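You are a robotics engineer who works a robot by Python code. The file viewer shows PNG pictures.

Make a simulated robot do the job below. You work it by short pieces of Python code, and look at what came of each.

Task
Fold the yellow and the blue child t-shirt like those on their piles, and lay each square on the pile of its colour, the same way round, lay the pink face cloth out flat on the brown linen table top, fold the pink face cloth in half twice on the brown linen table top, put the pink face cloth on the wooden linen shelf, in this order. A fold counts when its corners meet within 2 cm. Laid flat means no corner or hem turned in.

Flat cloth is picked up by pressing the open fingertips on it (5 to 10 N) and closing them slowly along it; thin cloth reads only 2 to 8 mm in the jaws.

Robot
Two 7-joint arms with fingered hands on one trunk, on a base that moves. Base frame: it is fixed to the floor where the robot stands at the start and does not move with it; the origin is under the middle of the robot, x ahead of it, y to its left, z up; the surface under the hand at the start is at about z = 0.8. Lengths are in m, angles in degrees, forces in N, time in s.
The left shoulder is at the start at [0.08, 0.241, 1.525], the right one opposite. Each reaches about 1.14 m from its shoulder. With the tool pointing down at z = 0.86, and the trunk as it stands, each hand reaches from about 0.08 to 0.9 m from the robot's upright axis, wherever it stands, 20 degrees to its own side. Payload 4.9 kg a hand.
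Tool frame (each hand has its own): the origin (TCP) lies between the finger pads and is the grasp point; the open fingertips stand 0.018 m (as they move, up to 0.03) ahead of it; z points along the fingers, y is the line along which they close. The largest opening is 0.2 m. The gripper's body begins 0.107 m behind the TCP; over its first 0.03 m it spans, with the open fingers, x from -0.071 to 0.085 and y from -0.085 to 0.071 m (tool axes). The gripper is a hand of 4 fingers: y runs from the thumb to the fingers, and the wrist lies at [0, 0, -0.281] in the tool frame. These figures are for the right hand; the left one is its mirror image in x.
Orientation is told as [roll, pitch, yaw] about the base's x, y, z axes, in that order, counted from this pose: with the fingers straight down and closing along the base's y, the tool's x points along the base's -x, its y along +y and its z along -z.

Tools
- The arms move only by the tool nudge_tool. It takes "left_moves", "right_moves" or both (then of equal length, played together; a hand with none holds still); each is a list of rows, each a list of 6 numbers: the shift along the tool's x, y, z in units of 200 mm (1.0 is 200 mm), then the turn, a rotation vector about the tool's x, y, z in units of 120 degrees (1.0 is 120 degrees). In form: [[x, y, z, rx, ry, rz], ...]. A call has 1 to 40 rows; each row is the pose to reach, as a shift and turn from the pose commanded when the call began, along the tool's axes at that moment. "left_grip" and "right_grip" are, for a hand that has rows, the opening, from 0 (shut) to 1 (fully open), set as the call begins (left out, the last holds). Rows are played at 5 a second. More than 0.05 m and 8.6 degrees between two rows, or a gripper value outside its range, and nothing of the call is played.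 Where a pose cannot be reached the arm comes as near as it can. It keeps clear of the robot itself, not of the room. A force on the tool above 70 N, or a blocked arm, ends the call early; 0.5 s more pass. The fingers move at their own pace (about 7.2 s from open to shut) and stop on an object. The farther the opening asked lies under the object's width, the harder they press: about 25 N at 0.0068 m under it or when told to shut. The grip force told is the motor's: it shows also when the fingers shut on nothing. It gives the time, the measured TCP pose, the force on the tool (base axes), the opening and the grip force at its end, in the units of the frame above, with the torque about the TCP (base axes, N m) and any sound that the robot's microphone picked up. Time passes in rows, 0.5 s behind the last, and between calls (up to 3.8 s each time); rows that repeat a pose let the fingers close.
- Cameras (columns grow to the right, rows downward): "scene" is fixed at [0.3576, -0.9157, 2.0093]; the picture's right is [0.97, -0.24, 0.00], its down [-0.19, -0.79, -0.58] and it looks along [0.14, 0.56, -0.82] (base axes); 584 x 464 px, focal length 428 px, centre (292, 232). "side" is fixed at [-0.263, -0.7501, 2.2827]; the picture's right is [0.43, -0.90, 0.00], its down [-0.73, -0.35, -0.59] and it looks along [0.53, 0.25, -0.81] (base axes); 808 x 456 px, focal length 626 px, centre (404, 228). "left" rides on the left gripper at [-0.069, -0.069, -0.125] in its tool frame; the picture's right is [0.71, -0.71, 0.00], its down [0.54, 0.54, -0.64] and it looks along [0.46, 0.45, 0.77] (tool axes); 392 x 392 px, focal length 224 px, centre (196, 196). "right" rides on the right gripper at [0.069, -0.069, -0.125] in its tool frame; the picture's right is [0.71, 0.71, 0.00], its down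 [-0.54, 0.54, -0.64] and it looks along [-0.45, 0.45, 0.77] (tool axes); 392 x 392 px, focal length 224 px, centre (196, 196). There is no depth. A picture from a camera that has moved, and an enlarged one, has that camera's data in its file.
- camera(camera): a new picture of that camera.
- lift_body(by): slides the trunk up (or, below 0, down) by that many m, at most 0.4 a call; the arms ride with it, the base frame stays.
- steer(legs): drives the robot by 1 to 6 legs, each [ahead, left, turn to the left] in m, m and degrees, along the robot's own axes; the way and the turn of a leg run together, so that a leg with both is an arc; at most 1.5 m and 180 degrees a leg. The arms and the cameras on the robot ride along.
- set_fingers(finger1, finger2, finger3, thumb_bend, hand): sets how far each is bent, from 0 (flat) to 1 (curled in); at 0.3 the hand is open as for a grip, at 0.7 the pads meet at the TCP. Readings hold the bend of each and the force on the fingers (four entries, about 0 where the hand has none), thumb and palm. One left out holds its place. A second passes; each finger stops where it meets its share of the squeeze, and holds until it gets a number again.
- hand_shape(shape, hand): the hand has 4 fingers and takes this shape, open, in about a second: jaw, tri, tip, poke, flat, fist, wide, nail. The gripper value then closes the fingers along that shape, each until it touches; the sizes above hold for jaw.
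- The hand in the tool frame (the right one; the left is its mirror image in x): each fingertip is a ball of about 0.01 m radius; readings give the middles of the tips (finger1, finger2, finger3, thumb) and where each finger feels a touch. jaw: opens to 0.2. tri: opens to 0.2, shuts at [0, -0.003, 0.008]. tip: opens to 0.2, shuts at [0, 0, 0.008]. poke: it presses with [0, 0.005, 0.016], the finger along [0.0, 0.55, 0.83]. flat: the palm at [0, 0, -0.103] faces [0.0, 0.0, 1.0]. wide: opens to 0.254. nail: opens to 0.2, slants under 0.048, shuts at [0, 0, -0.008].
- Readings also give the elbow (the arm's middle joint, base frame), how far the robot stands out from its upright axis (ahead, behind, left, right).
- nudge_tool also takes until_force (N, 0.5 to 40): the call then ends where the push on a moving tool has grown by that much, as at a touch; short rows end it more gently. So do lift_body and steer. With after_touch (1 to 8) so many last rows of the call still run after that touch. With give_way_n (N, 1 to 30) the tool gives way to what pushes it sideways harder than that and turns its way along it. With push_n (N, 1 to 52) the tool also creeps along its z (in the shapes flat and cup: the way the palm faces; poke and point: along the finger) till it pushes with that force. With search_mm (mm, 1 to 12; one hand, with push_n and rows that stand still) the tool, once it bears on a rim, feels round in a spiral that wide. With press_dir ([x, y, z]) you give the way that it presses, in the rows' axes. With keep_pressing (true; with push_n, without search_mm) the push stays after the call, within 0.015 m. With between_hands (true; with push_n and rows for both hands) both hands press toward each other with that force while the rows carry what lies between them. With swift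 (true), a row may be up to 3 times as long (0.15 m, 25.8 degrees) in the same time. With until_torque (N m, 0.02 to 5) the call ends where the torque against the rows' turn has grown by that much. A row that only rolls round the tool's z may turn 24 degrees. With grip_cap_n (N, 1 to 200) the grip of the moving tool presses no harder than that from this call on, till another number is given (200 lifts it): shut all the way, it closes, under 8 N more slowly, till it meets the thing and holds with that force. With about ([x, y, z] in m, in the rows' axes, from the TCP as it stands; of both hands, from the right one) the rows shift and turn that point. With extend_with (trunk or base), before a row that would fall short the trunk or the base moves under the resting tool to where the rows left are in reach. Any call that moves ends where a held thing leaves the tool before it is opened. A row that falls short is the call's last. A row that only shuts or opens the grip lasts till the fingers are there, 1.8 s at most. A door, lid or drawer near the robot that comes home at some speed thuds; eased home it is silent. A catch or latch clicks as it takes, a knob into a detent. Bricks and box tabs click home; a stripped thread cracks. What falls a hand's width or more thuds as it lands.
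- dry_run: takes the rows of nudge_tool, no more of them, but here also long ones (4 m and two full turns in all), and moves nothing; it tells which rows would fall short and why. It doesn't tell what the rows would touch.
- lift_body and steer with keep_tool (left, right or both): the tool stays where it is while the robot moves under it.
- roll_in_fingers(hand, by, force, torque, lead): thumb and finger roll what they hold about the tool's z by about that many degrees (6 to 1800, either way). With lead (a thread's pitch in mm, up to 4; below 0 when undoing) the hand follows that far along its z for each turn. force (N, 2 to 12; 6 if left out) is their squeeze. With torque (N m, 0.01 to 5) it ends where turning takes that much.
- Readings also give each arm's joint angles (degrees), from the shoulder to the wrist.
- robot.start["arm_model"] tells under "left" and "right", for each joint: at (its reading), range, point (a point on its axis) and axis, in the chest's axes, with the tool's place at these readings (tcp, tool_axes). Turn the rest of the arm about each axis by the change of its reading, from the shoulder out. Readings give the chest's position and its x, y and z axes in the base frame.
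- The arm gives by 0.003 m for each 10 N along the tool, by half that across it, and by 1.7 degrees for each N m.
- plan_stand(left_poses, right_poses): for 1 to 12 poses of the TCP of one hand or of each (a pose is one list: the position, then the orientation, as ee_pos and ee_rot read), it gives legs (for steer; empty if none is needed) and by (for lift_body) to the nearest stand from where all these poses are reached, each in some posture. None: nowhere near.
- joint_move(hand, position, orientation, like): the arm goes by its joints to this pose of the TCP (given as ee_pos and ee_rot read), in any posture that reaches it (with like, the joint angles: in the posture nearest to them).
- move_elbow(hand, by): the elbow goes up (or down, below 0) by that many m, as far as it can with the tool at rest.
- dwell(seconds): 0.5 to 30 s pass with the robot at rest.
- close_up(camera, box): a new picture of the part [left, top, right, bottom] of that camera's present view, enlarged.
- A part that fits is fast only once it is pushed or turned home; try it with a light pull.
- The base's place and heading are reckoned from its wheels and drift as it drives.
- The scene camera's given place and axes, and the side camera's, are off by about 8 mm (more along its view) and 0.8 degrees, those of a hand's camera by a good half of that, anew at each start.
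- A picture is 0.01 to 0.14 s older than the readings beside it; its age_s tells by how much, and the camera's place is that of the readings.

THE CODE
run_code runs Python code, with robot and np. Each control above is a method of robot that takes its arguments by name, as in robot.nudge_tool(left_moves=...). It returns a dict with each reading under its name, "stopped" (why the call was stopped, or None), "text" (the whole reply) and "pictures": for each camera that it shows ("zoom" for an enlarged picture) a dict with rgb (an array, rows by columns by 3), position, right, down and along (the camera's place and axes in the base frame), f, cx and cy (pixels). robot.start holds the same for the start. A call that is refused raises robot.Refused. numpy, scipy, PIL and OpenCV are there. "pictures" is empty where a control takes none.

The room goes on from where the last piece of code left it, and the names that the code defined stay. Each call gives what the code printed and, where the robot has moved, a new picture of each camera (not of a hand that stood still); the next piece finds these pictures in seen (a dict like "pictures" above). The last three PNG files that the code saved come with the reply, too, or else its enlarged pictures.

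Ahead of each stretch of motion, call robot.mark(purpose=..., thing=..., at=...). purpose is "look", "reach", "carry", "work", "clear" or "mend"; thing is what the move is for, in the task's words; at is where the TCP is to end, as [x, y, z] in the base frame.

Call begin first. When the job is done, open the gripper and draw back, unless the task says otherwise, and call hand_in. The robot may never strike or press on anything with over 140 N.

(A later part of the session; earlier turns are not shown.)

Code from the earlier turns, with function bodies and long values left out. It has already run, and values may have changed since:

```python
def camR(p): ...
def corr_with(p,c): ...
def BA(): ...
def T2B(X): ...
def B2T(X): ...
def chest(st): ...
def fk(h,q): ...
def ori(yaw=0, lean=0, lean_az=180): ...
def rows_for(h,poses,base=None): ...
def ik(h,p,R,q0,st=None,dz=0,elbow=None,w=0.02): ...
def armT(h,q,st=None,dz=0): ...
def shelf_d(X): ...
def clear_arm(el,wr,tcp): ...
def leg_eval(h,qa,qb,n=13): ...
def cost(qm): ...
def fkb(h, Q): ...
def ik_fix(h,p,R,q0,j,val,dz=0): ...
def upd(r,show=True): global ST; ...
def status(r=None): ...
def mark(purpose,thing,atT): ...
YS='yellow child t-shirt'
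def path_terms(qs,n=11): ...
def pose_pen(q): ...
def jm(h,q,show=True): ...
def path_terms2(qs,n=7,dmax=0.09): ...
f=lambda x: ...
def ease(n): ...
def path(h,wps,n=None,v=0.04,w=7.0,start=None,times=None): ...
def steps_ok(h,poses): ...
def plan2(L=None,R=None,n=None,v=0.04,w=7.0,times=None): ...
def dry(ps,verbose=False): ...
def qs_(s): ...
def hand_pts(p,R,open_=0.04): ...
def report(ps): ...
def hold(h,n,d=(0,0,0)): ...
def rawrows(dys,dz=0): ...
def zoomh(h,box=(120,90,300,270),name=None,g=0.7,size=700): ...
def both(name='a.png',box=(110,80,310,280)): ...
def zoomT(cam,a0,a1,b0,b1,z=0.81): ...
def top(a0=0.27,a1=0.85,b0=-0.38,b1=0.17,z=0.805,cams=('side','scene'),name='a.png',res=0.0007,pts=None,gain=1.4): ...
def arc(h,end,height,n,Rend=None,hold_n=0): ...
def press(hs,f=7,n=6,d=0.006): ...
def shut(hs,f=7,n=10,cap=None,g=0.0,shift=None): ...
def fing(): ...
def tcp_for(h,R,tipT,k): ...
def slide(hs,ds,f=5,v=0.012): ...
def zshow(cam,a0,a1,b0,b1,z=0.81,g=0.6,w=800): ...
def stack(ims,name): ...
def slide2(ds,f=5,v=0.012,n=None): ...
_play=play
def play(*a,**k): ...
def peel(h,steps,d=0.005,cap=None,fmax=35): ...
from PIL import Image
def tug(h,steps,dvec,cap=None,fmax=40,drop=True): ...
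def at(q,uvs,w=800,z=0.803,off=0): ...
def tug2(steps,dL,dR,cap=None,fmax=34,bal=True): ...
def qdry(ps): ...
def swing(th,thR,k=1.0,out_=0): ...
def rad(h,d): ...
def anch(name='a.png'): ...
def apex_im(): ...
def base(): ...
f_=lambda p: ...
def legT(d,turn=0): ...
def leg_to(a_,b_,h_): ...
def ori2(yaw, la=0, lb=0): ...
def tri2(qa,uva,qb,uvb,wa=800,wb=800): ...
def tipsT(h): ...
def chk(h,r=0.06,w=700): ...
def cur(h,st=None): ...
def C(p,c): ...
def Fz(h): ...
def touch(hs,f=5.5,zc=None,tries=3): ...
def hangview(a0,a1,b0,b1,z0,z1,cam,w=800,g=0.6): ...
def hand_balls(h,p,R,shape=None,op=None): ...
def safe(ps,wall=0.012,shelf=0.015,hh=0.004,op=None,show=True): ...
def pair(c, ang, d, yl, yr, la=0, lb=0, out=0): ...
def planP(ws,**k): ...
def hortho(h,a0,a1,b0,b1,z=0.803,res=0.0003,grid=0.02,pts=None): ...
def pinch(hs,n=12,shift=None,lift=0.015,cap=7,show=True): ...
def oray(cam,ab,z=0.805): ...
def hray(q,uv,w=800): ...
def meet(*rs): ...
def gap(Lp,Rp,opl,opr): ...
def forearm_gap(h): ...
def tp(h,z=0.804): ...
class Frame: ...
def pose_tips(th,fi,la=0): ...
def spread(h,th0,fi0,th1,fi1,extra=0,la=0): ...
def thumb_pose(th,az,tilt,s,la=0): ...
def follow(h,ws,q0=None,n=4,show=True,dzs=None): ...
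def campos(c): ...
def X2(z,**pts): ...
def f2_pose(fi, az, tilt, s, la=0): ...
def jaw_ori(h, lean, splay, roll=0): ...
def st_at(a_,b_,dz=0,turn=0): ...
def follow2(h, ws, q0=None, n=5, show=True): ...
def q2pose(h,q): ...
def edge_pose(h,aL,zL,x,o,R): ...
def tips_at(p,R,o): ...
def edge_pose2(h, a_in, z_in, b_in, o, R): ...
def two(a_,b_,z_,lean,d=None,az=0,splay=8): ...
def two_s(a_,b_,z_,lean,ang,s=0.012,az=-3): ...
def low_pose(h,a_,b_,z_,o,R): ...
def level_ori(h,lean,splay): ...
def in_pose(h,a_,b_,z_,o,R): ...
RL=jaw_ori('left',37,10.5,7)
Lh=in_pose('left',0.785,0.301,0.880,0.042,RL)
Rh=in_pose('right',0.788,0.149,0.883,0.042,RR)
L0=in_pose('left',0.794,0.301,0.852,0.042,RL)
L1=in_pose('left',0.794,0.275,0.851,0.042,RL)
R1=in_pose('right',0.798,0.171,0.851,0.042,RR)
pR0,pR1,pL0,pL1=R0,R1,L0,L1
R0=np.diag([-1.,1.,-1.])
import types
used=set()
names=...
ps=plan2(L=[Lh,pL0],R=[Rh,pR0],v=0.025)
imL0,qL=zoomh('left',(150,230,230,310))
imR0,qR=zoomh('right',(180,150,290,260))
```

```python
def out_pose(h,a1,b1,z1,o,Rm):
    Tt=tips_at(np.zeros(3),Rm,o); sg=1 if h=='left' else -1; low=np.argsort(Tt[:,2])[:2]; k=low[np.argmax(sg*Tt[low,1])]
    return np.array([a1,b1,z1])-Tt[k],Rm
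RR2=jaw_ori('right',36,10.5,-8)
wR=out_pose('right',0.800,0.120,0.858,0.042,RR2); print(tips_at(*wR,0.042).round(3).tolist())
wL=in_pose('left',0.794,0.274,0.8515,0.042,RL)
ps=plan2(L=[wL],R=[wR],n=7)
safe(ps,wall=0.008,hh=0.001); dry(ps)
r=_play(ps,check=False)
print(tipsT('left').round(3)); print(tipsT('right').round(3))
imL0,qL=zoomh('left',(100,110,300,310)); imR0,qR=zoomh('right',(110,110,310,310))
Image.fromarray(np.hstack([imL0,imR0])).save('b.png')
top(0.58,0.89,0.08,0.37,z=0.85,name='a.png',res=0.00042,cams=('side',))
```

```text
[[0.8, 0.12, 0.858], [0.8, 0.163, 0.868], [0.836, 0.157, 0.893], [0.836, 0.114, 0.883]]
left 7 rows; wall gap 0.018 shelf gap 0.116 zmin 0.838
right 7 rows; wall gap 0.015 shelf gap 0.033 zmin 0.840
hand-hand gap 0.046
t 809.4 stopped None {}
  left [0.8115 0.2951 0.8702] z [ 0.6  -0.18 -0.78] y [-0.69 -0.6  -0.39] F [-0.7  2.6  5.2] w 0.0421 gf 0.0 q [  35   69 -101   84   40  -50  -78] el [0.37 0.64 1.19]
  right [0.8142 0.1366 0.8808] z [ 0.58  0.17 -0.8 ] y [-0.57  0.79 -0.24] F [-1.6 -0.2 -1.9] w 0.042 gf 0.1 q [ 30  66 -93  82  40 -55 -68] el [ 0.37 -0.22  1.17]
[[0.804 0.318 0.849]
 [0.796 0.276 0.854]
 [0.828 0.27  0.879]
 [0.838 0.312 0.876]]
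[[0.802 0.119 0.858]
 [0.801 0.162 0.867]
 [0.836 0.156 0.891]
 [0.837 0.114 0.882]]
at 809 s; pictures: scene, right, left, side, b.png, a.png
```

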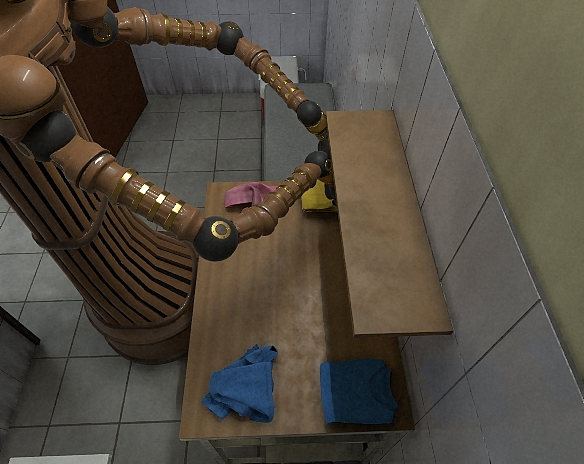

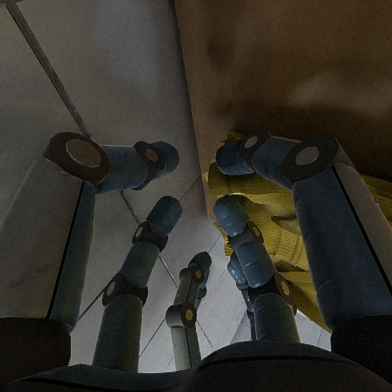

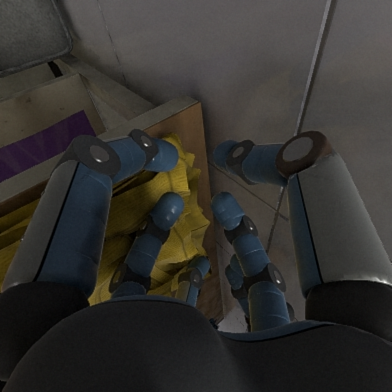

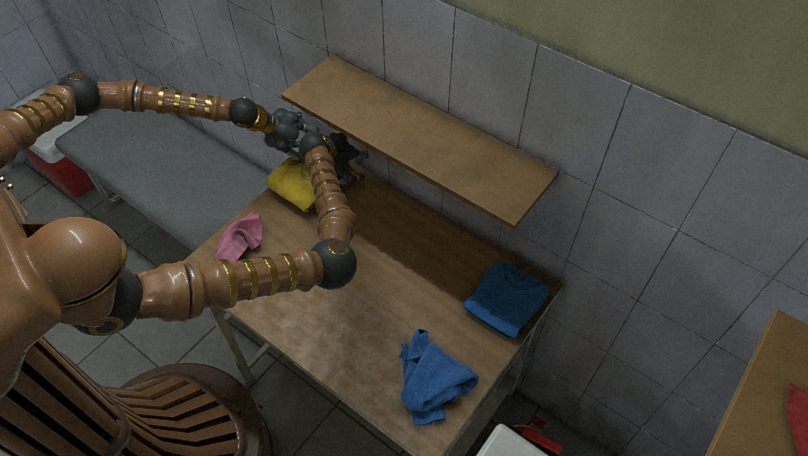

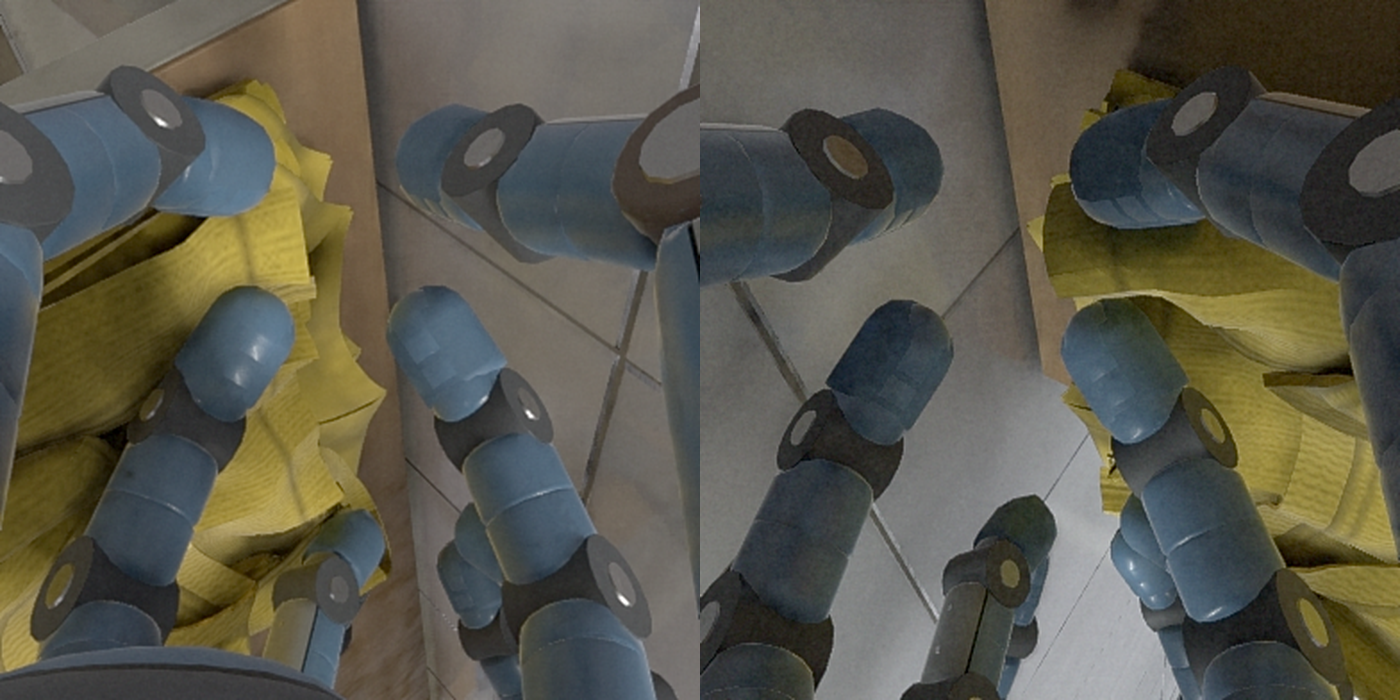

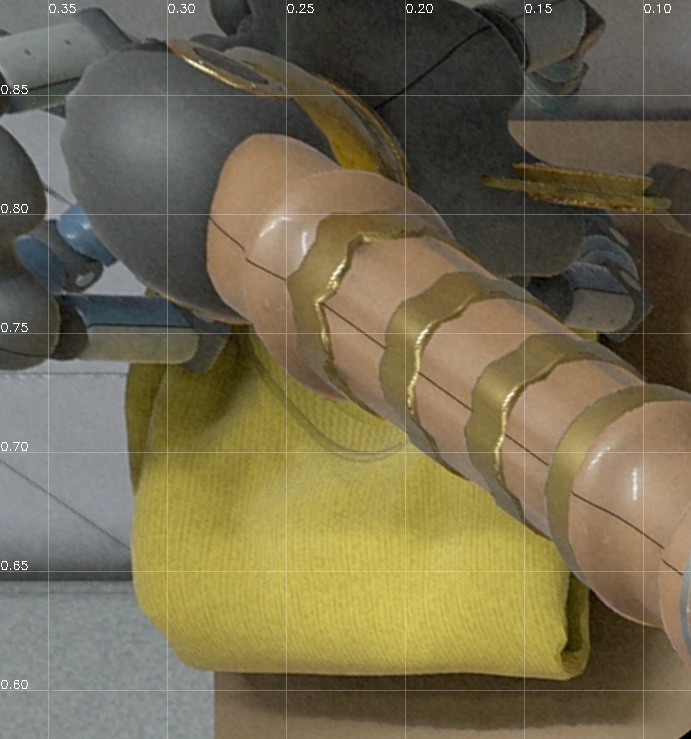

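```python
RR2=jaw_ori('right',34,10.5,-8)
w1=out_pose('right',0.799,0.142,0.861,0.042,RR2); w2=out_pose('right',0.798,0.166,0.8545,0.042,RR2)
pl,Rl=cur('left')
l1=(pl+[0,0.004,0.022],RL); l2=(pl+[-0.035,0.03,0.045],jaw_ori('left',30,12,8))
ps=plan2(L=[l1,l2],R=[w1,w2],n=10)
safe(ps,wall=0.008,hh=0.001); dry(ps)
r=_play(ps,check=False)
print(tipsT('left').round(3)); print(tipsT('right').round(3))
imL0,qL=zoomh('left',(100,110,300,310)); imR0,qR=zoomh('right',(110,90,310,290))
Image.fromarray(np.hstack([imL0,imR0])).save('b.png')
top(0.58,0.89,0.08,0.37,z=0.85,name='a.png',res=0.00042,cams=('side',))
```

```text
left 10 rows; wall gap 0.017 shelf gap 0.108 zmin 0.844
right 10 rows; wall gap 0.020 shelf gap 0.023 zmin 0.845
hand-hand gap 0.030
t 811.9 stopped None {}
  left [0.777  0.3236 0.9131] z [ 0.49 -0.21 -0.85] y [-0.76 -0.59 -0.29] F [-1.2 -0.1 -0.9] w 0.0421 gf 0.0 q [  41   75 -100   91   55  -53  -85] el [0.36 0.68 1.24]
  right [0.8123 0.183  0.8779] z [ 0.55  0.18 -0.82] y [-0.58  0.79 -0.22] F [-1.3 -2.4  0.2] w 0.0425 gf 0.1 q [ 25  66 -92  79  42 -56 -66] el [ 0.39 -0.19  1.18]
[[0.767 0.346 0.893]
 [0.757 0.304 0.897]
 [0.794 0.298 0.92 ]
 [0.804 0.34  0.915]]
[[0.799 0.166 0.856]
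 [0.799 0.209 0.865]
 [0.835 0.202 0.888]
 [0.835 0.16  0.878]]
at 812 s; pictures: scene, right, left, side, b.png, a.png
```

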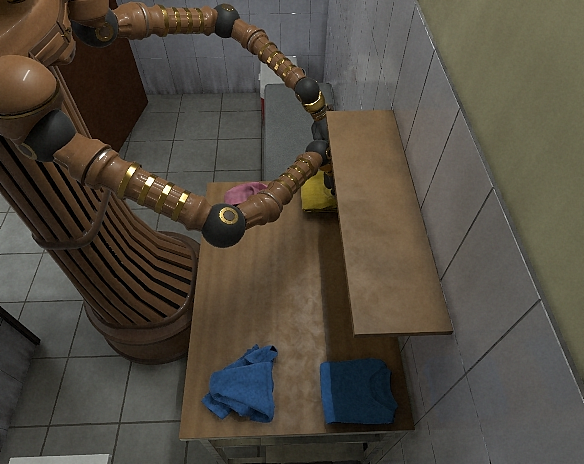

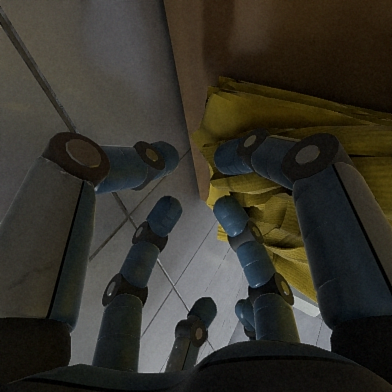

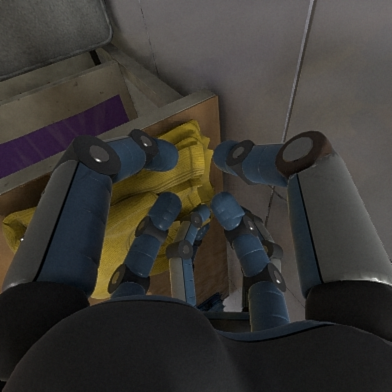

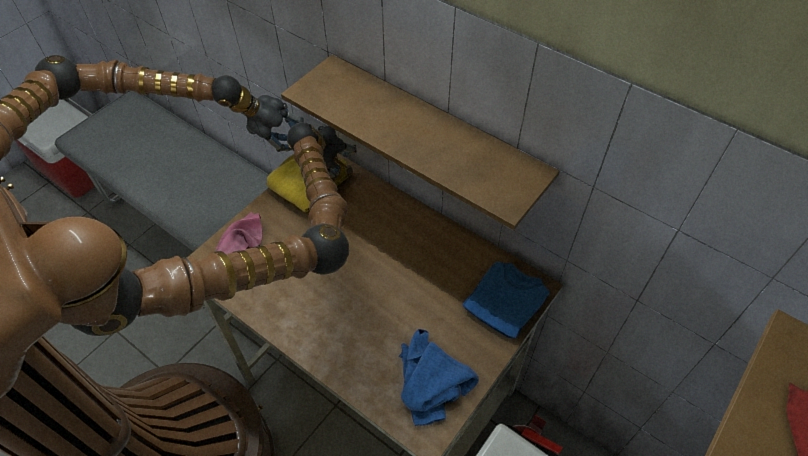

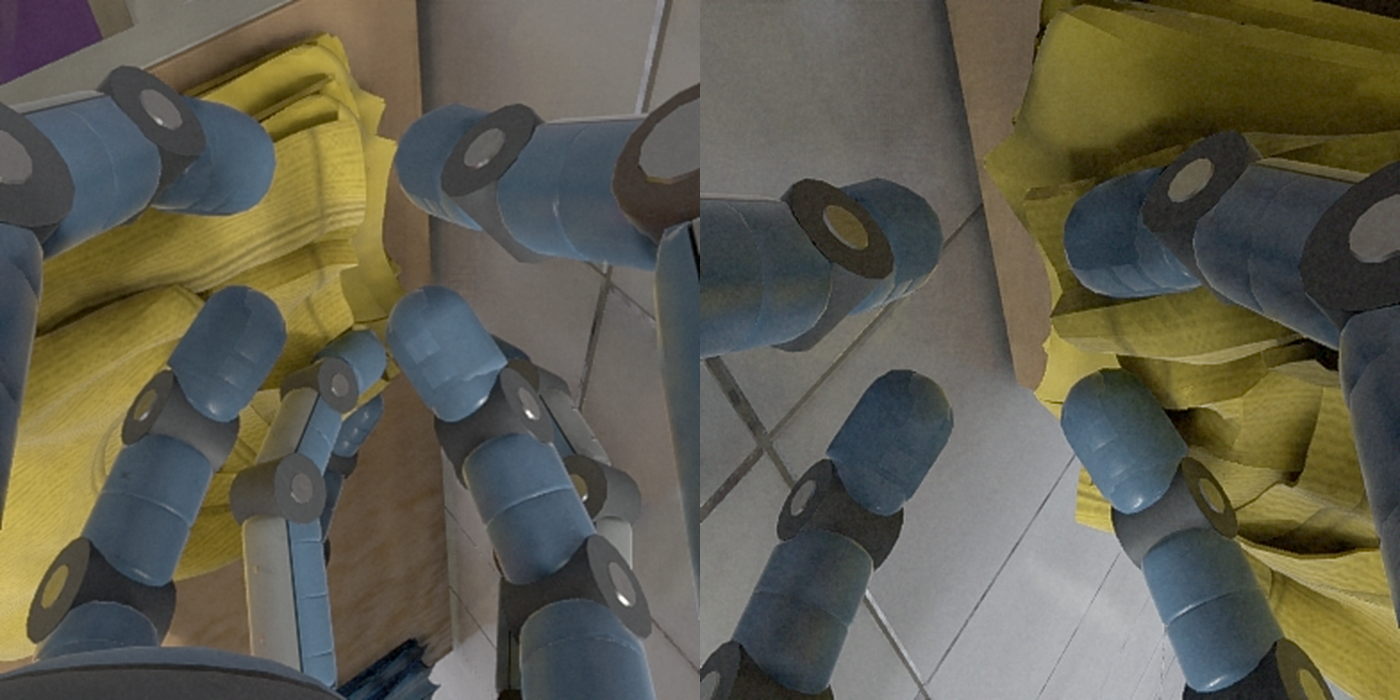

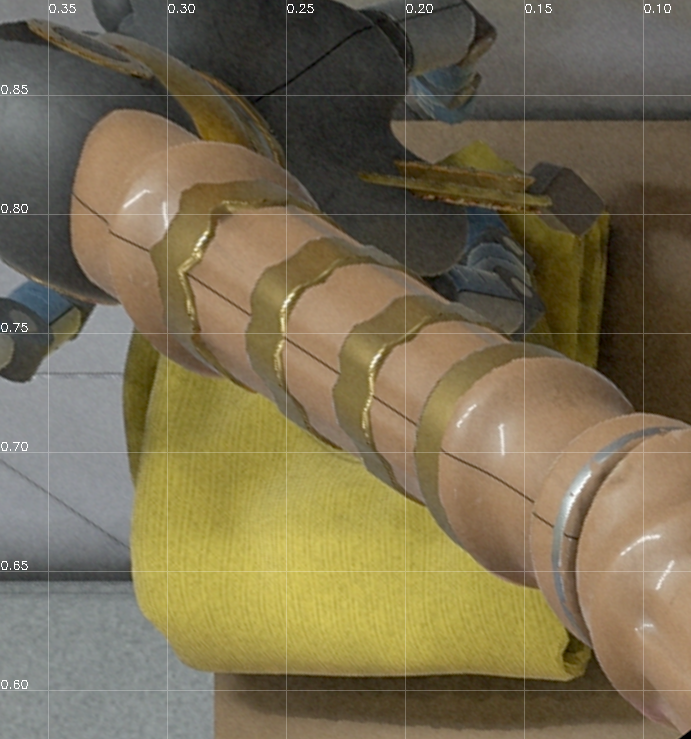

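```python
pr,Rr=cur('right'); pl,Rl=cur('left')
RRh=jaw_ori('right',30,10,0); RLh=jaw_ori('left',30,10,0)
ps=plan2(L=[(pl+[-0.01,0,0.003],Rl),(np.array([0.725,0.305,0.925]),RLh)],R=[(pr+[-0.006,0,0.02],jaw_ori('right',36,10.5,-8)),(np.array([0.725,0.135,0.925]),RRh)],v=0.03)
safe(ps,wall=0.008,hh=0.001,shelf=0.01); dry(ps)
mark('reach',YS,[0.74,0.145,0.88])
r=_play(ps,check=False)
imL1,qL=zoomh('left',(90,50,300,260),size=750); imR1,qR=zoomh('right',(90,60,300,270),size=750)
Image.fromarray(np.hstack([imL1,imR1])).save('b.png')
a1_=hortho('left',0.66,0.86,0.12,0.34,z=0.85,res=0.0003); b1_=hortho('right',0.66,0.86,0.10,0.32,z=0.85,res=0.0003)
Image.fromarray(np.hstack([a1_,b1_])).save('c.png')
top(0.58,0.89,0.08,0.37,z=0.85,name='a.png',res=0.00042,cams=('side',))
```

```text
left 5 rows; wall gap 0.055 shelf gap 0.108 zmin 0.885
right 5 rows; wall gap 0.027 shelf gap 0.013 zmin 0.862
hand-hand gap 0.035
t 814.0 stopped None {}
  left [0.7248 0.3045 0.9259] z [ 0.49 -0.17 -0.85] y [-0.68 -0.69 -0.25] F [-1.6  0.9 -0.8] w 0.0421 gf 0.0 q [  42   74 -100  101   48  -62  -69] el [0.35 0.69 1.23]
  right [0.7251 0.1342 0.9243] z [ 0.49  0.18 -0.85] y [-0.67  0.7  -0.25] F [-0.5  1.  -1.3] w 0.0421 gf 0.1 q [ 37  70 -96  99  46 -65 -69] el [ 0.36 -0.27  1.2 ]
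at 814 s; pictures: scene, right, left, side, b.png, c.png, a.png
```

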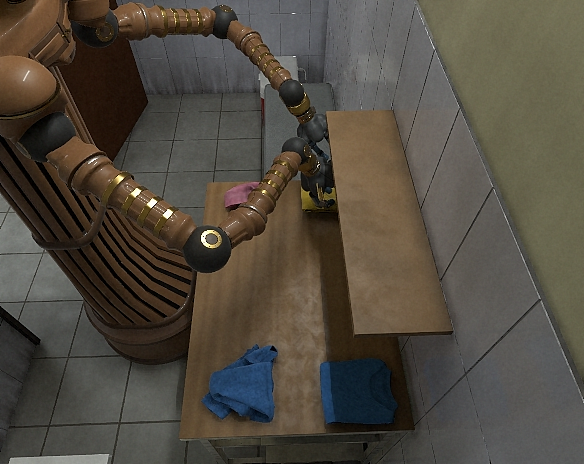

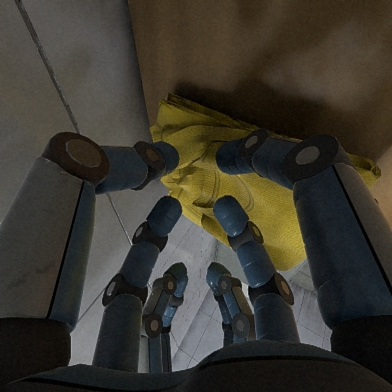

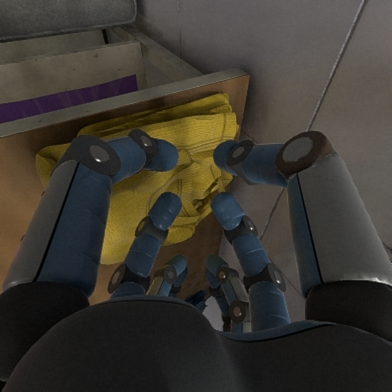

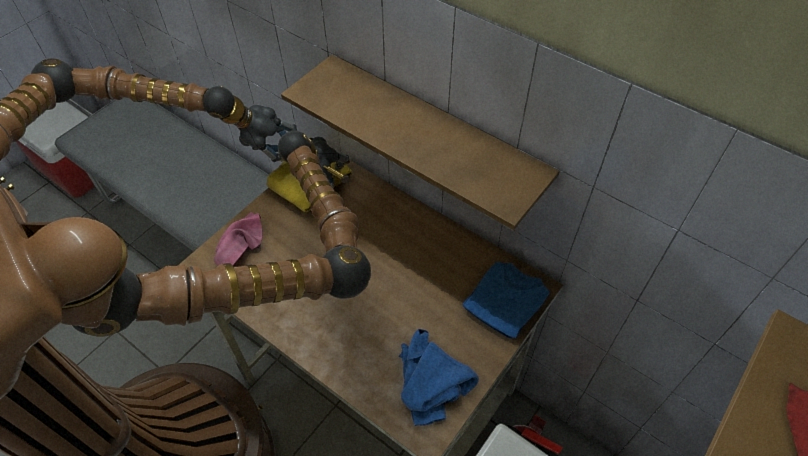

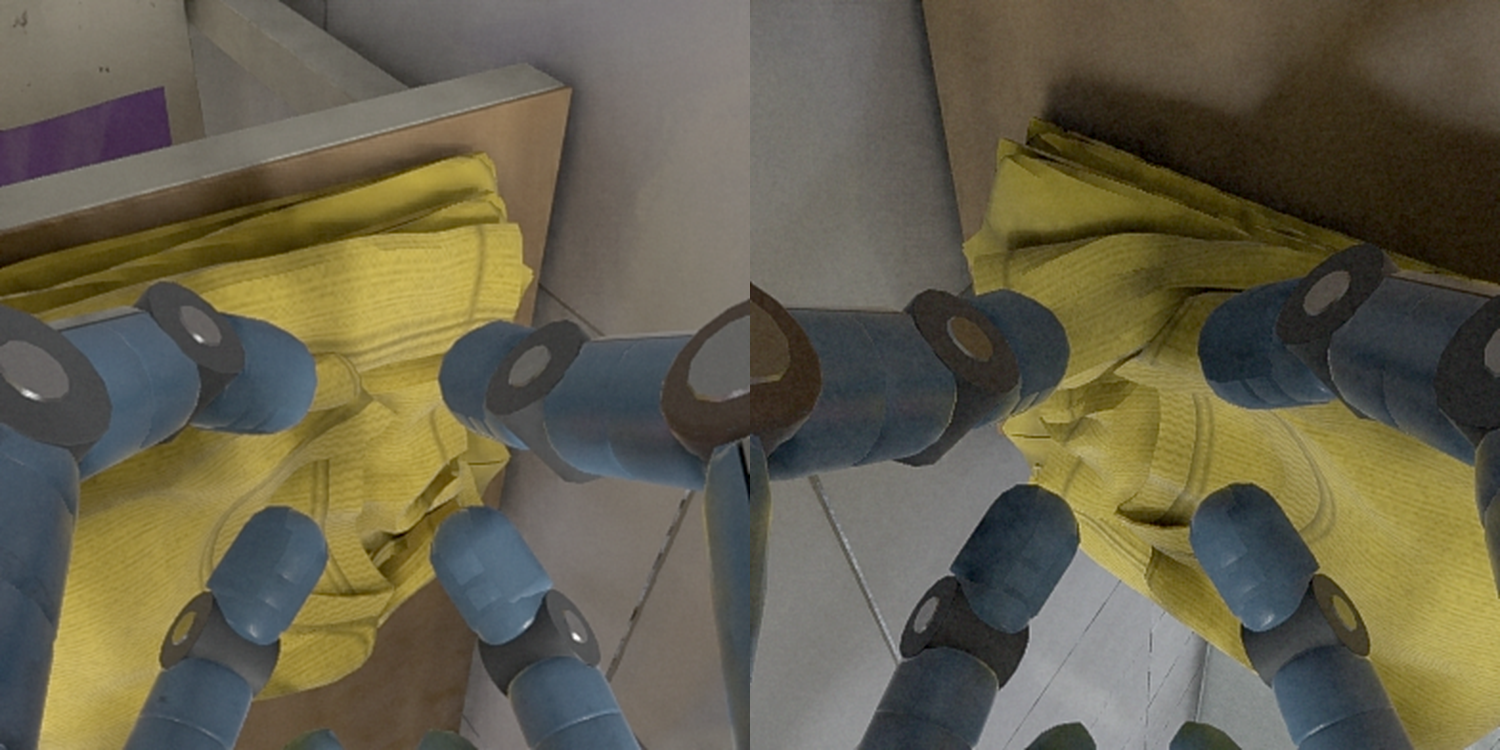

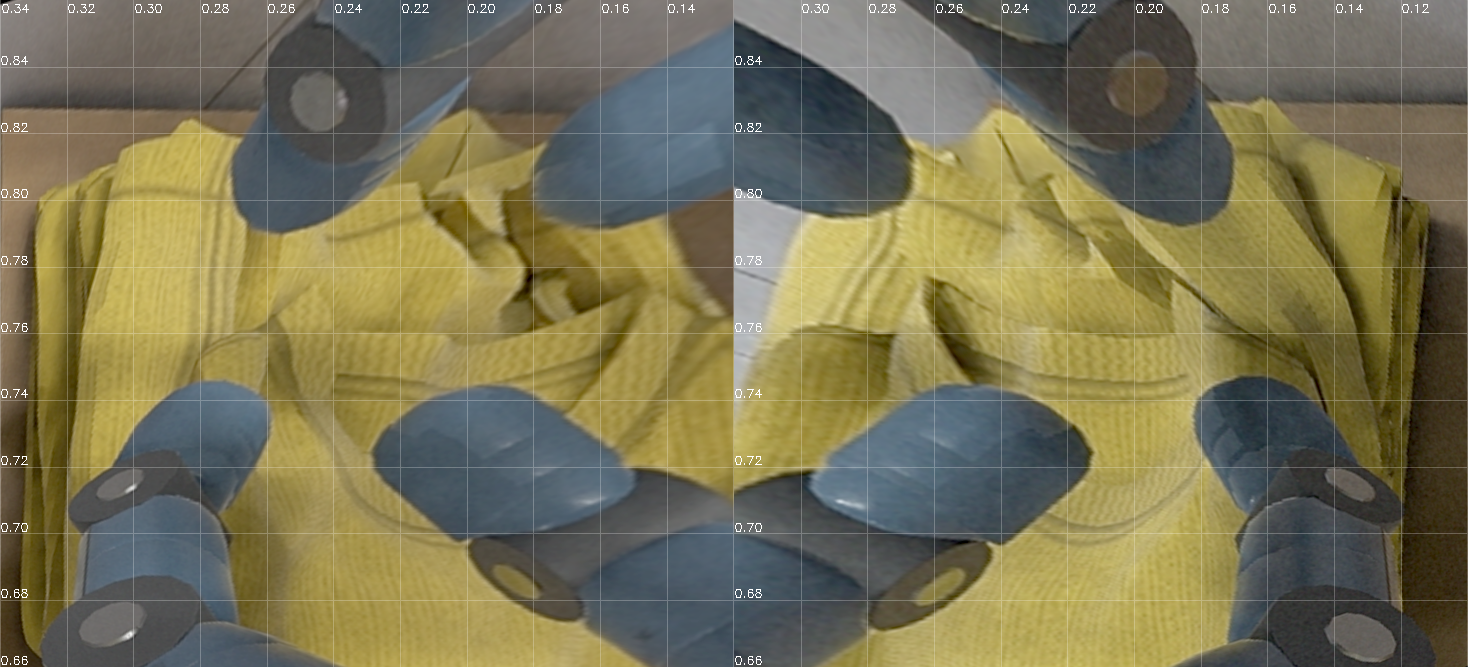

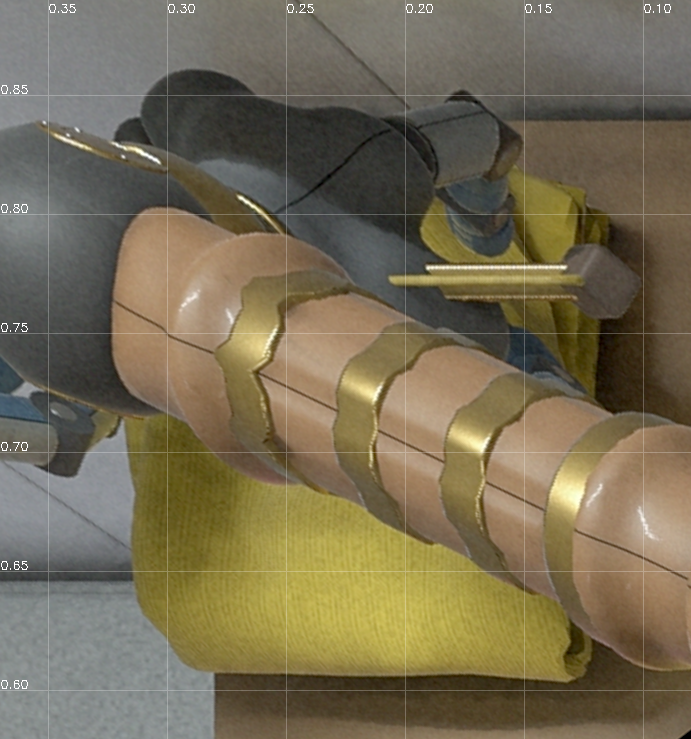

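```python
qLc=C(qL,'left'); qRc=C(qR,'right')
def tri2(ul,ur): return meet(hray(qLc,ul,750),hray(qRc,ur,750))
for nm,ul,ur in(('Lsh',(345,356),(398,590)),('Lneck',(366,398),(403,545)),('Rsh',(372,645),(440,297)),('Rneck',(392,590),(395,362)),('ridge',(470,450),(290,440))):
    print(nm,tri2(ul,ur))
imL2,q1=zoomh('left',(150,130,240,260),size=600); imR2,q2=zoomh('right',(160,120,250,250),size=600)
Image.fromarray(np.hstack([imL2,imR2])).save('b.png')
for z in(0.855,0.865): print(at(qLc,[(345,356),(320,354),(366,398)],750,z).round(3).tolist(),at(qRc,[(440,297),(475,293),(395,362)],750,z).round(3).tolist())
hangview(0.60,0.80,0.10,0.2,0.8,0.9,'scene').shape if False else None
im=zshow('scene',0.58,0.76,0.10,0.33,z=0.85)
print(type(im))
```

```text
Lsh (array([0.7537, 0.2857, 0.8595]), [0.0025, 0.0025])
Lneck (array([0.7586, 0.2643, 0.8547]), [0.0011, 0.0011])
Rsh (array([0.7495, 0.14  , 0.864 ]), [0.0046, 0.0046])
Rneck (array([0.7618, 0.1686, 0.8618]), [0.0033, 0.0033])
ridge (array([0.8009, 0.2242, 0.8589]), [0.001, 0.001])
[[0.753, 0.283, 0.855], [0.745, 0.287, 0.855], [0.76, 0.264, 0.855]] [[0.749, 0.146, 0.855], [0.739, 0.141, 0.855], [0.762, 0.174, 0.855]]
[[0.748, 0.292, 0.865], [0.741, 0.295, 0.865], [0.754, 0.274, 0.865]] [[0.744, 0.137, 0.865], [0.735, 0.133, 0.865], [0.756, 0.164, 0.865]]
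<class 'tuple'>
at 814 s; pictures: b.png
```

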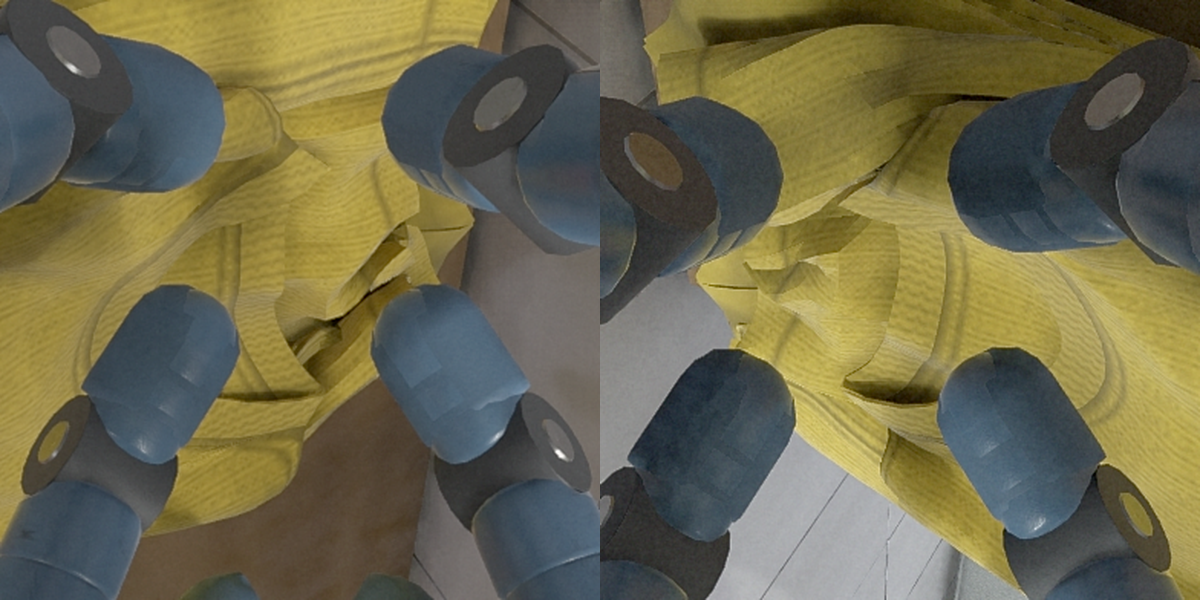

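```python
RLg=jaw_ori('left',28,8,8); RRg=jaw_ori('right',28,8,8)
gL=out_pose('left',0.733,0.306,0.8595,0.042,RLg); gR=out_pose('right',0.729,0.123,0.862,0.042,RRg)
print(tips_at(*gL,0.042).round(3).tolist()); print(tips_at(*gR,0.042).round(3).tolist())
ps=plan2(L=[(gL[0]+[-0.003,0.004,0.022],RLg),gL],R=[(gR[0]+[-0.003,-0.004,0.022],RRg),gR],v=0.02)
safe(ps,wall=0.008,hh=0.002,shelf=0.01); dry(ps)
r=_play(ps,check=False)
print(tipsT('left').round(3)); print(tipsT('right').round(3))
imL1,qL=zoomh('left',(110,100,280,270),size=700); imR1,qR=zoomh('right',(110,100,280,270),size=700)
Image.fromarray(np.hstack([imL1,imR1])).save('b.png')
```

```text
[[0.763, 0.257, 0.883], [0.725, 0.263, 0.862], [0.733, 0.306, 0.86], [0.771, 0.3, 0.881]]
[[0.729, 0.123, 0.862], [0.721, 0.166, 0.864], [0.759, 0.172, 0.886], [0.767, 0.129, 0.883]]
left 4 rows; wall gap 0.080 shelf gap 0.087 zmin 0.849
right 4 rows; wall gap 0.084 shelf gap 0.032 zmin 0.852
hand-hand gap 0.002
Traceback (most recent call last):
  File "code332", line 5, in <module>
    safe(ps,wall=0.008,hh=0.002,shelf=0.01); dry(ps)
    ~~~~^^^^^^^^^^^^^^^^^^^^^^^^^^^^^^^^^^^
  File "code131", line 26, in safe
    assert d>hh
           ^^^^
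AssertionError
at 814 s; pictures: none, as the robot has not moved
```

```python
RLg=jaw_ori('left',28,10,9); RRg=jaw_ori('right',28,10,9)
gL=out_pose('left',0.733,0.306,0.859,0.042,RLg); gR=out_pose('right',0.729,0.123,0.8615,0.042,RRg)
print(tips_at(*gL,0.042).round(3).tolist()); print(tips_at(*gR,0.042).round(3).tolist())
ps=plan2(L=[(gL[0]+[-0.003,0.004,0.022],RLg),gL],R=[(gR[0]+[-0.003,-0.004,0.022],RRg),gR],n=6)
safe(ps,wall=0.008,hh=0.002,shelf=0.01); dry(ps)
r=_play(ps,check=False)
print(tipsT('left').round(3)); print(tipsT('right').round(3))
imL1,qL=zoomh('left',(110,100,280,270),size=700); imR1,qR=zoomh('right',(110,100,280,270),size=700)
Image.fromarray(np.hstack([imL1,imR1])).save('b.png')
```

```text
[[0.761, 0.257, 0.884], [0.723, 0.263, 0.862], [0.733, 0.306, 0.859], [0.771, 0.299, 0.88]]
[[0.729, 0.123, 0.862], [0.719, 0.166, 0.865], [0.757, 0.172, 0.886], [0.767, 0.13, 0.883]]
left 6 rows; wall gap 0.079 shelf gap 0.096 zmin 0.849
right 6 rows; wall gap 0.083 shelf gap 0.032 zmin 0.851
hand-hand gap 0.004
t 815.6 stopped None {}
  left [0.7437 0.2831 0.8789] z [ 0.46 -0.17 -0.87] y [-0.76 -0.58 -0.29] F [-1.3  2.  -1.4] w 0.0421 gf 0.1 q [  37   73 -102   93   50  -57  -79] el [0.37 0.65 1.22]
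  right [0.7393 0.1463 0.8807] z [ 0.46  0.17 -0.87] y [-0.76  0.58 -0.29] F [-1.5 -1.2  0.8] w 0.0421 gf 0.2 q [ 33  70 -99  92  47 -61 -78] el [ 0.37 -0.25  1.2 ]
[[0.733 0.306 0.86 ]
 [0.724 0.264 0.863]
 [0.761 0.257 0.884]
 [0.771 0.299 0.881]]
[[0.729 0.123 0.862]
 [0.72  0.165 0.865]
 [0.757 0.172 0.886]
 [0.767 0.13  0.883]]
at 816 s; pictures: scene, right, left, side, b.png
```

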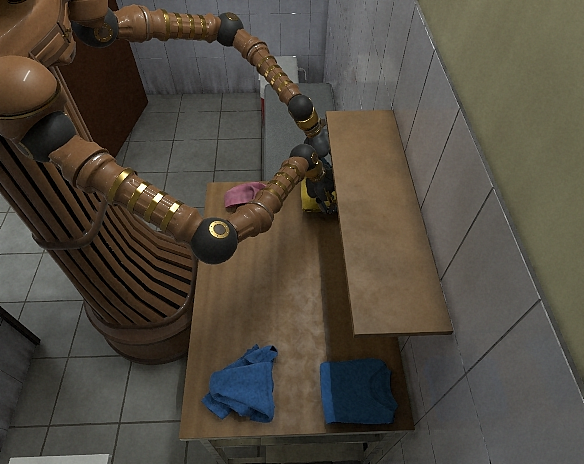

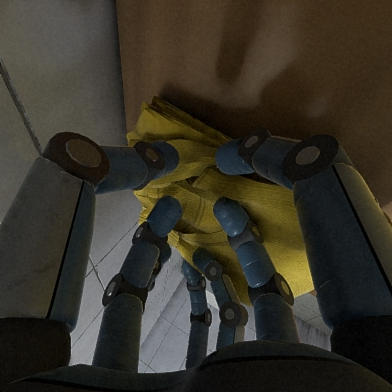

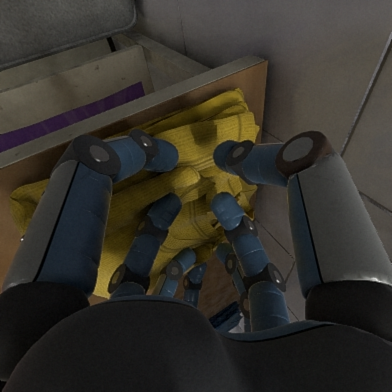

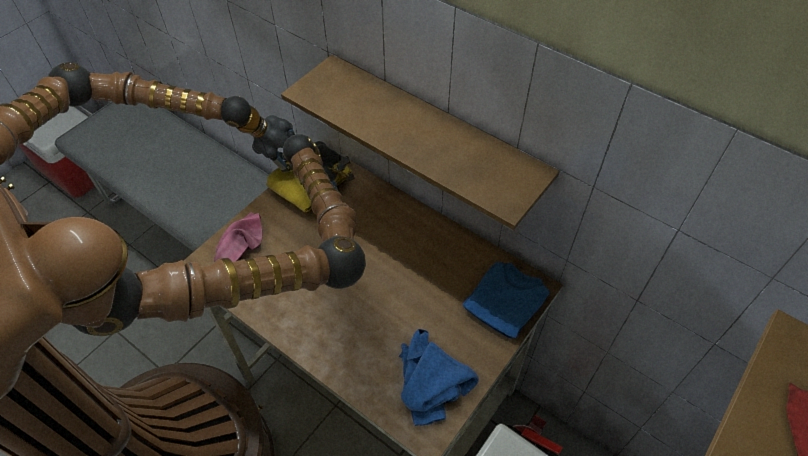

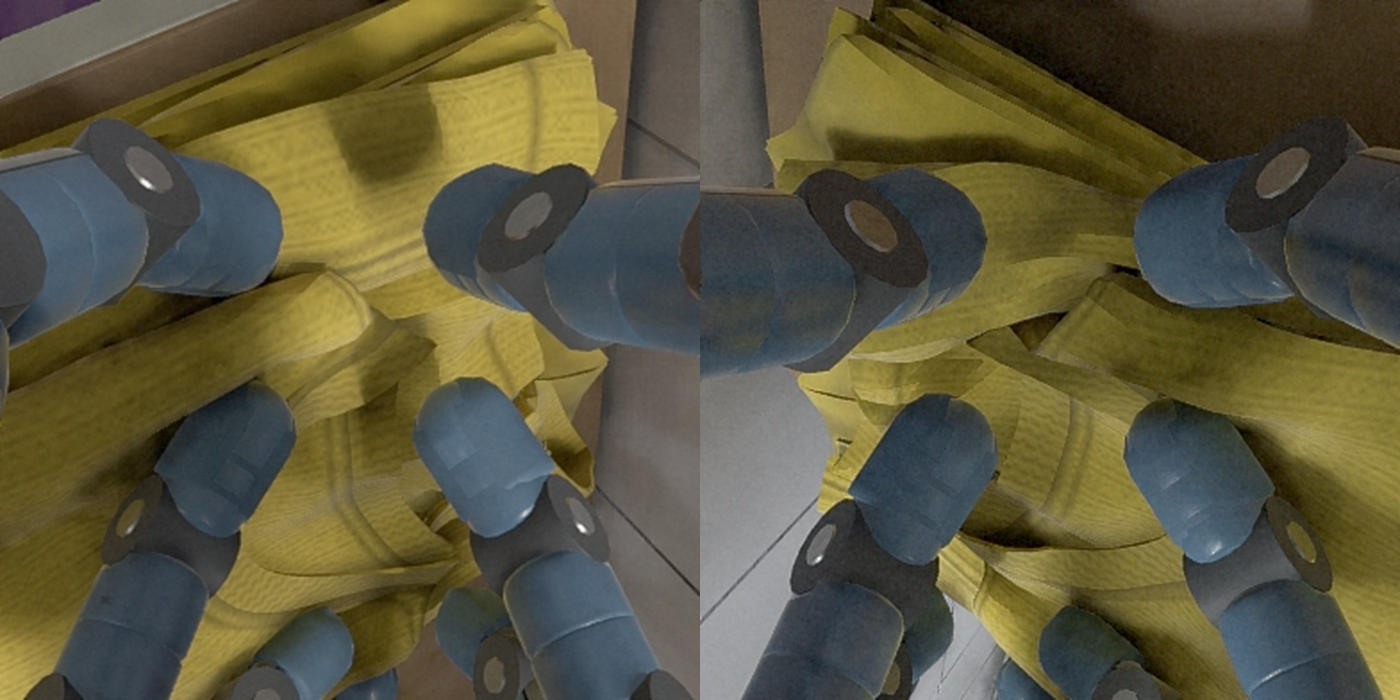

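```python
ps={}
for h,sg in(('left',1),('right',-1)):
    p,Rm=cur(h); T0=tips_at(p,Rm,0.042); T1=tips_at(p,Rm,0.004); low=np.argsort(T0[:,2])[:2]
    d=(T0[low].mean(0)-T1[low].mean(0)); d[0]*=0.6; d[1]=-sg*0.003; d[2]-=0.001; print(h,d.round(4))
    ps[h]=[(p+d*min(1,(k+1)/7),Rm) for k in range(12)]
r=_play(ps,lg=0,rg_=0,check=False,grip_cap_n=8); fing()
imL1,qL=zoomh('left',(110,100,280,270),size=700); imR1,qR=zoomh('right',(110,100,280,270),size=700)
Image.fromarray(np.hstack([imL1,imR1])).save('a.png')
r=_play({h:hold(h,4,(0.004,0,0.017)) for h in('left','right')},check=False); fing()
imL1,qL=zoomh('left',(110,100,280,270),size=700); imR1,qR=zoomh('right',(110,100,280,270),size=700)
Image.fromarray(np.hstack([imL1,imR1])).save('b.png')
```

```text
left [-0.0069 -0.003  -0.0075]
right [-0.0069  0.003  -0.0076]
t 818.1 stopped None {}
  left [0.7364 0.2797 0.8715] z [ 0.46 -0.17 -0.87] y [-0.76 -0.58 -0.29] F [-0.8 -0.8  1.4] w 0.0 gf 8.2 q [  37   72 -103   93   49  -57  -78] el [0.36 0.65 1.21]
  right [0.7324 0.1489 0.8735] z [ 0.46  0.17 -0.87] y [-0.76  0.58 -0.29] F [ 0.2 -1.   1.9] w 0.0 gf 8.4 q [  33   69 -100   92   46  -60  -77] el [ 0.37 -0.25  1.2 ]
  left ff [0.0, 0.0, 0.0, 0.0, 0.0, 0.1] tips [[-12, -2, 14], [2, 11, 14], [11, -1, 13], [-1, -10, 11]]
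  right ff [0.1, 0.0, 0.0, 0.0, 0.0, 0.0] tips [[11, -3, 13], [-2, 9, 13], [-11, -1, 13], [0, -12, 12]]
t 820.2 stopped None {}
  left [0.7403 0.28   0.8879] z [ 0.46 -0.17 -0.87] y [-0.76 -0.58 -0.29] F [-2.  -1.1 -1.6] w 0.0 gf 8.4 q [  37   73 -102   94   50  -58  -78] el [0.37 0.65 1.22]
  right [0.7364 0.1492 0.8894] z [ 0.46  0.17 -0.87] y [-0.76  0.58 -0.29] F [-0.8 -0.9 -1.1] w 0.0 gf 7.6 q [ 33  70 -99  93  48 -61 -78] el [ 0.37 -0.25  1.2 ]
  left ff [0.0, 0.0, 0.0, 0.1, 0.0, 0.0] tips [[-12, -2, 14], [3, 11, 13], [10, 0, 13], [-1, -10, 11]]
  right ff [0.0, 0.0, 0.0, 0.1, 0.1, 0.0] tips [[11, -3, 13], [-2, 9, 13], [-11, -1, 13], [0, -12, 11]]
at 820 s; pictures: scene, right, left, side, a.png, b.png
```

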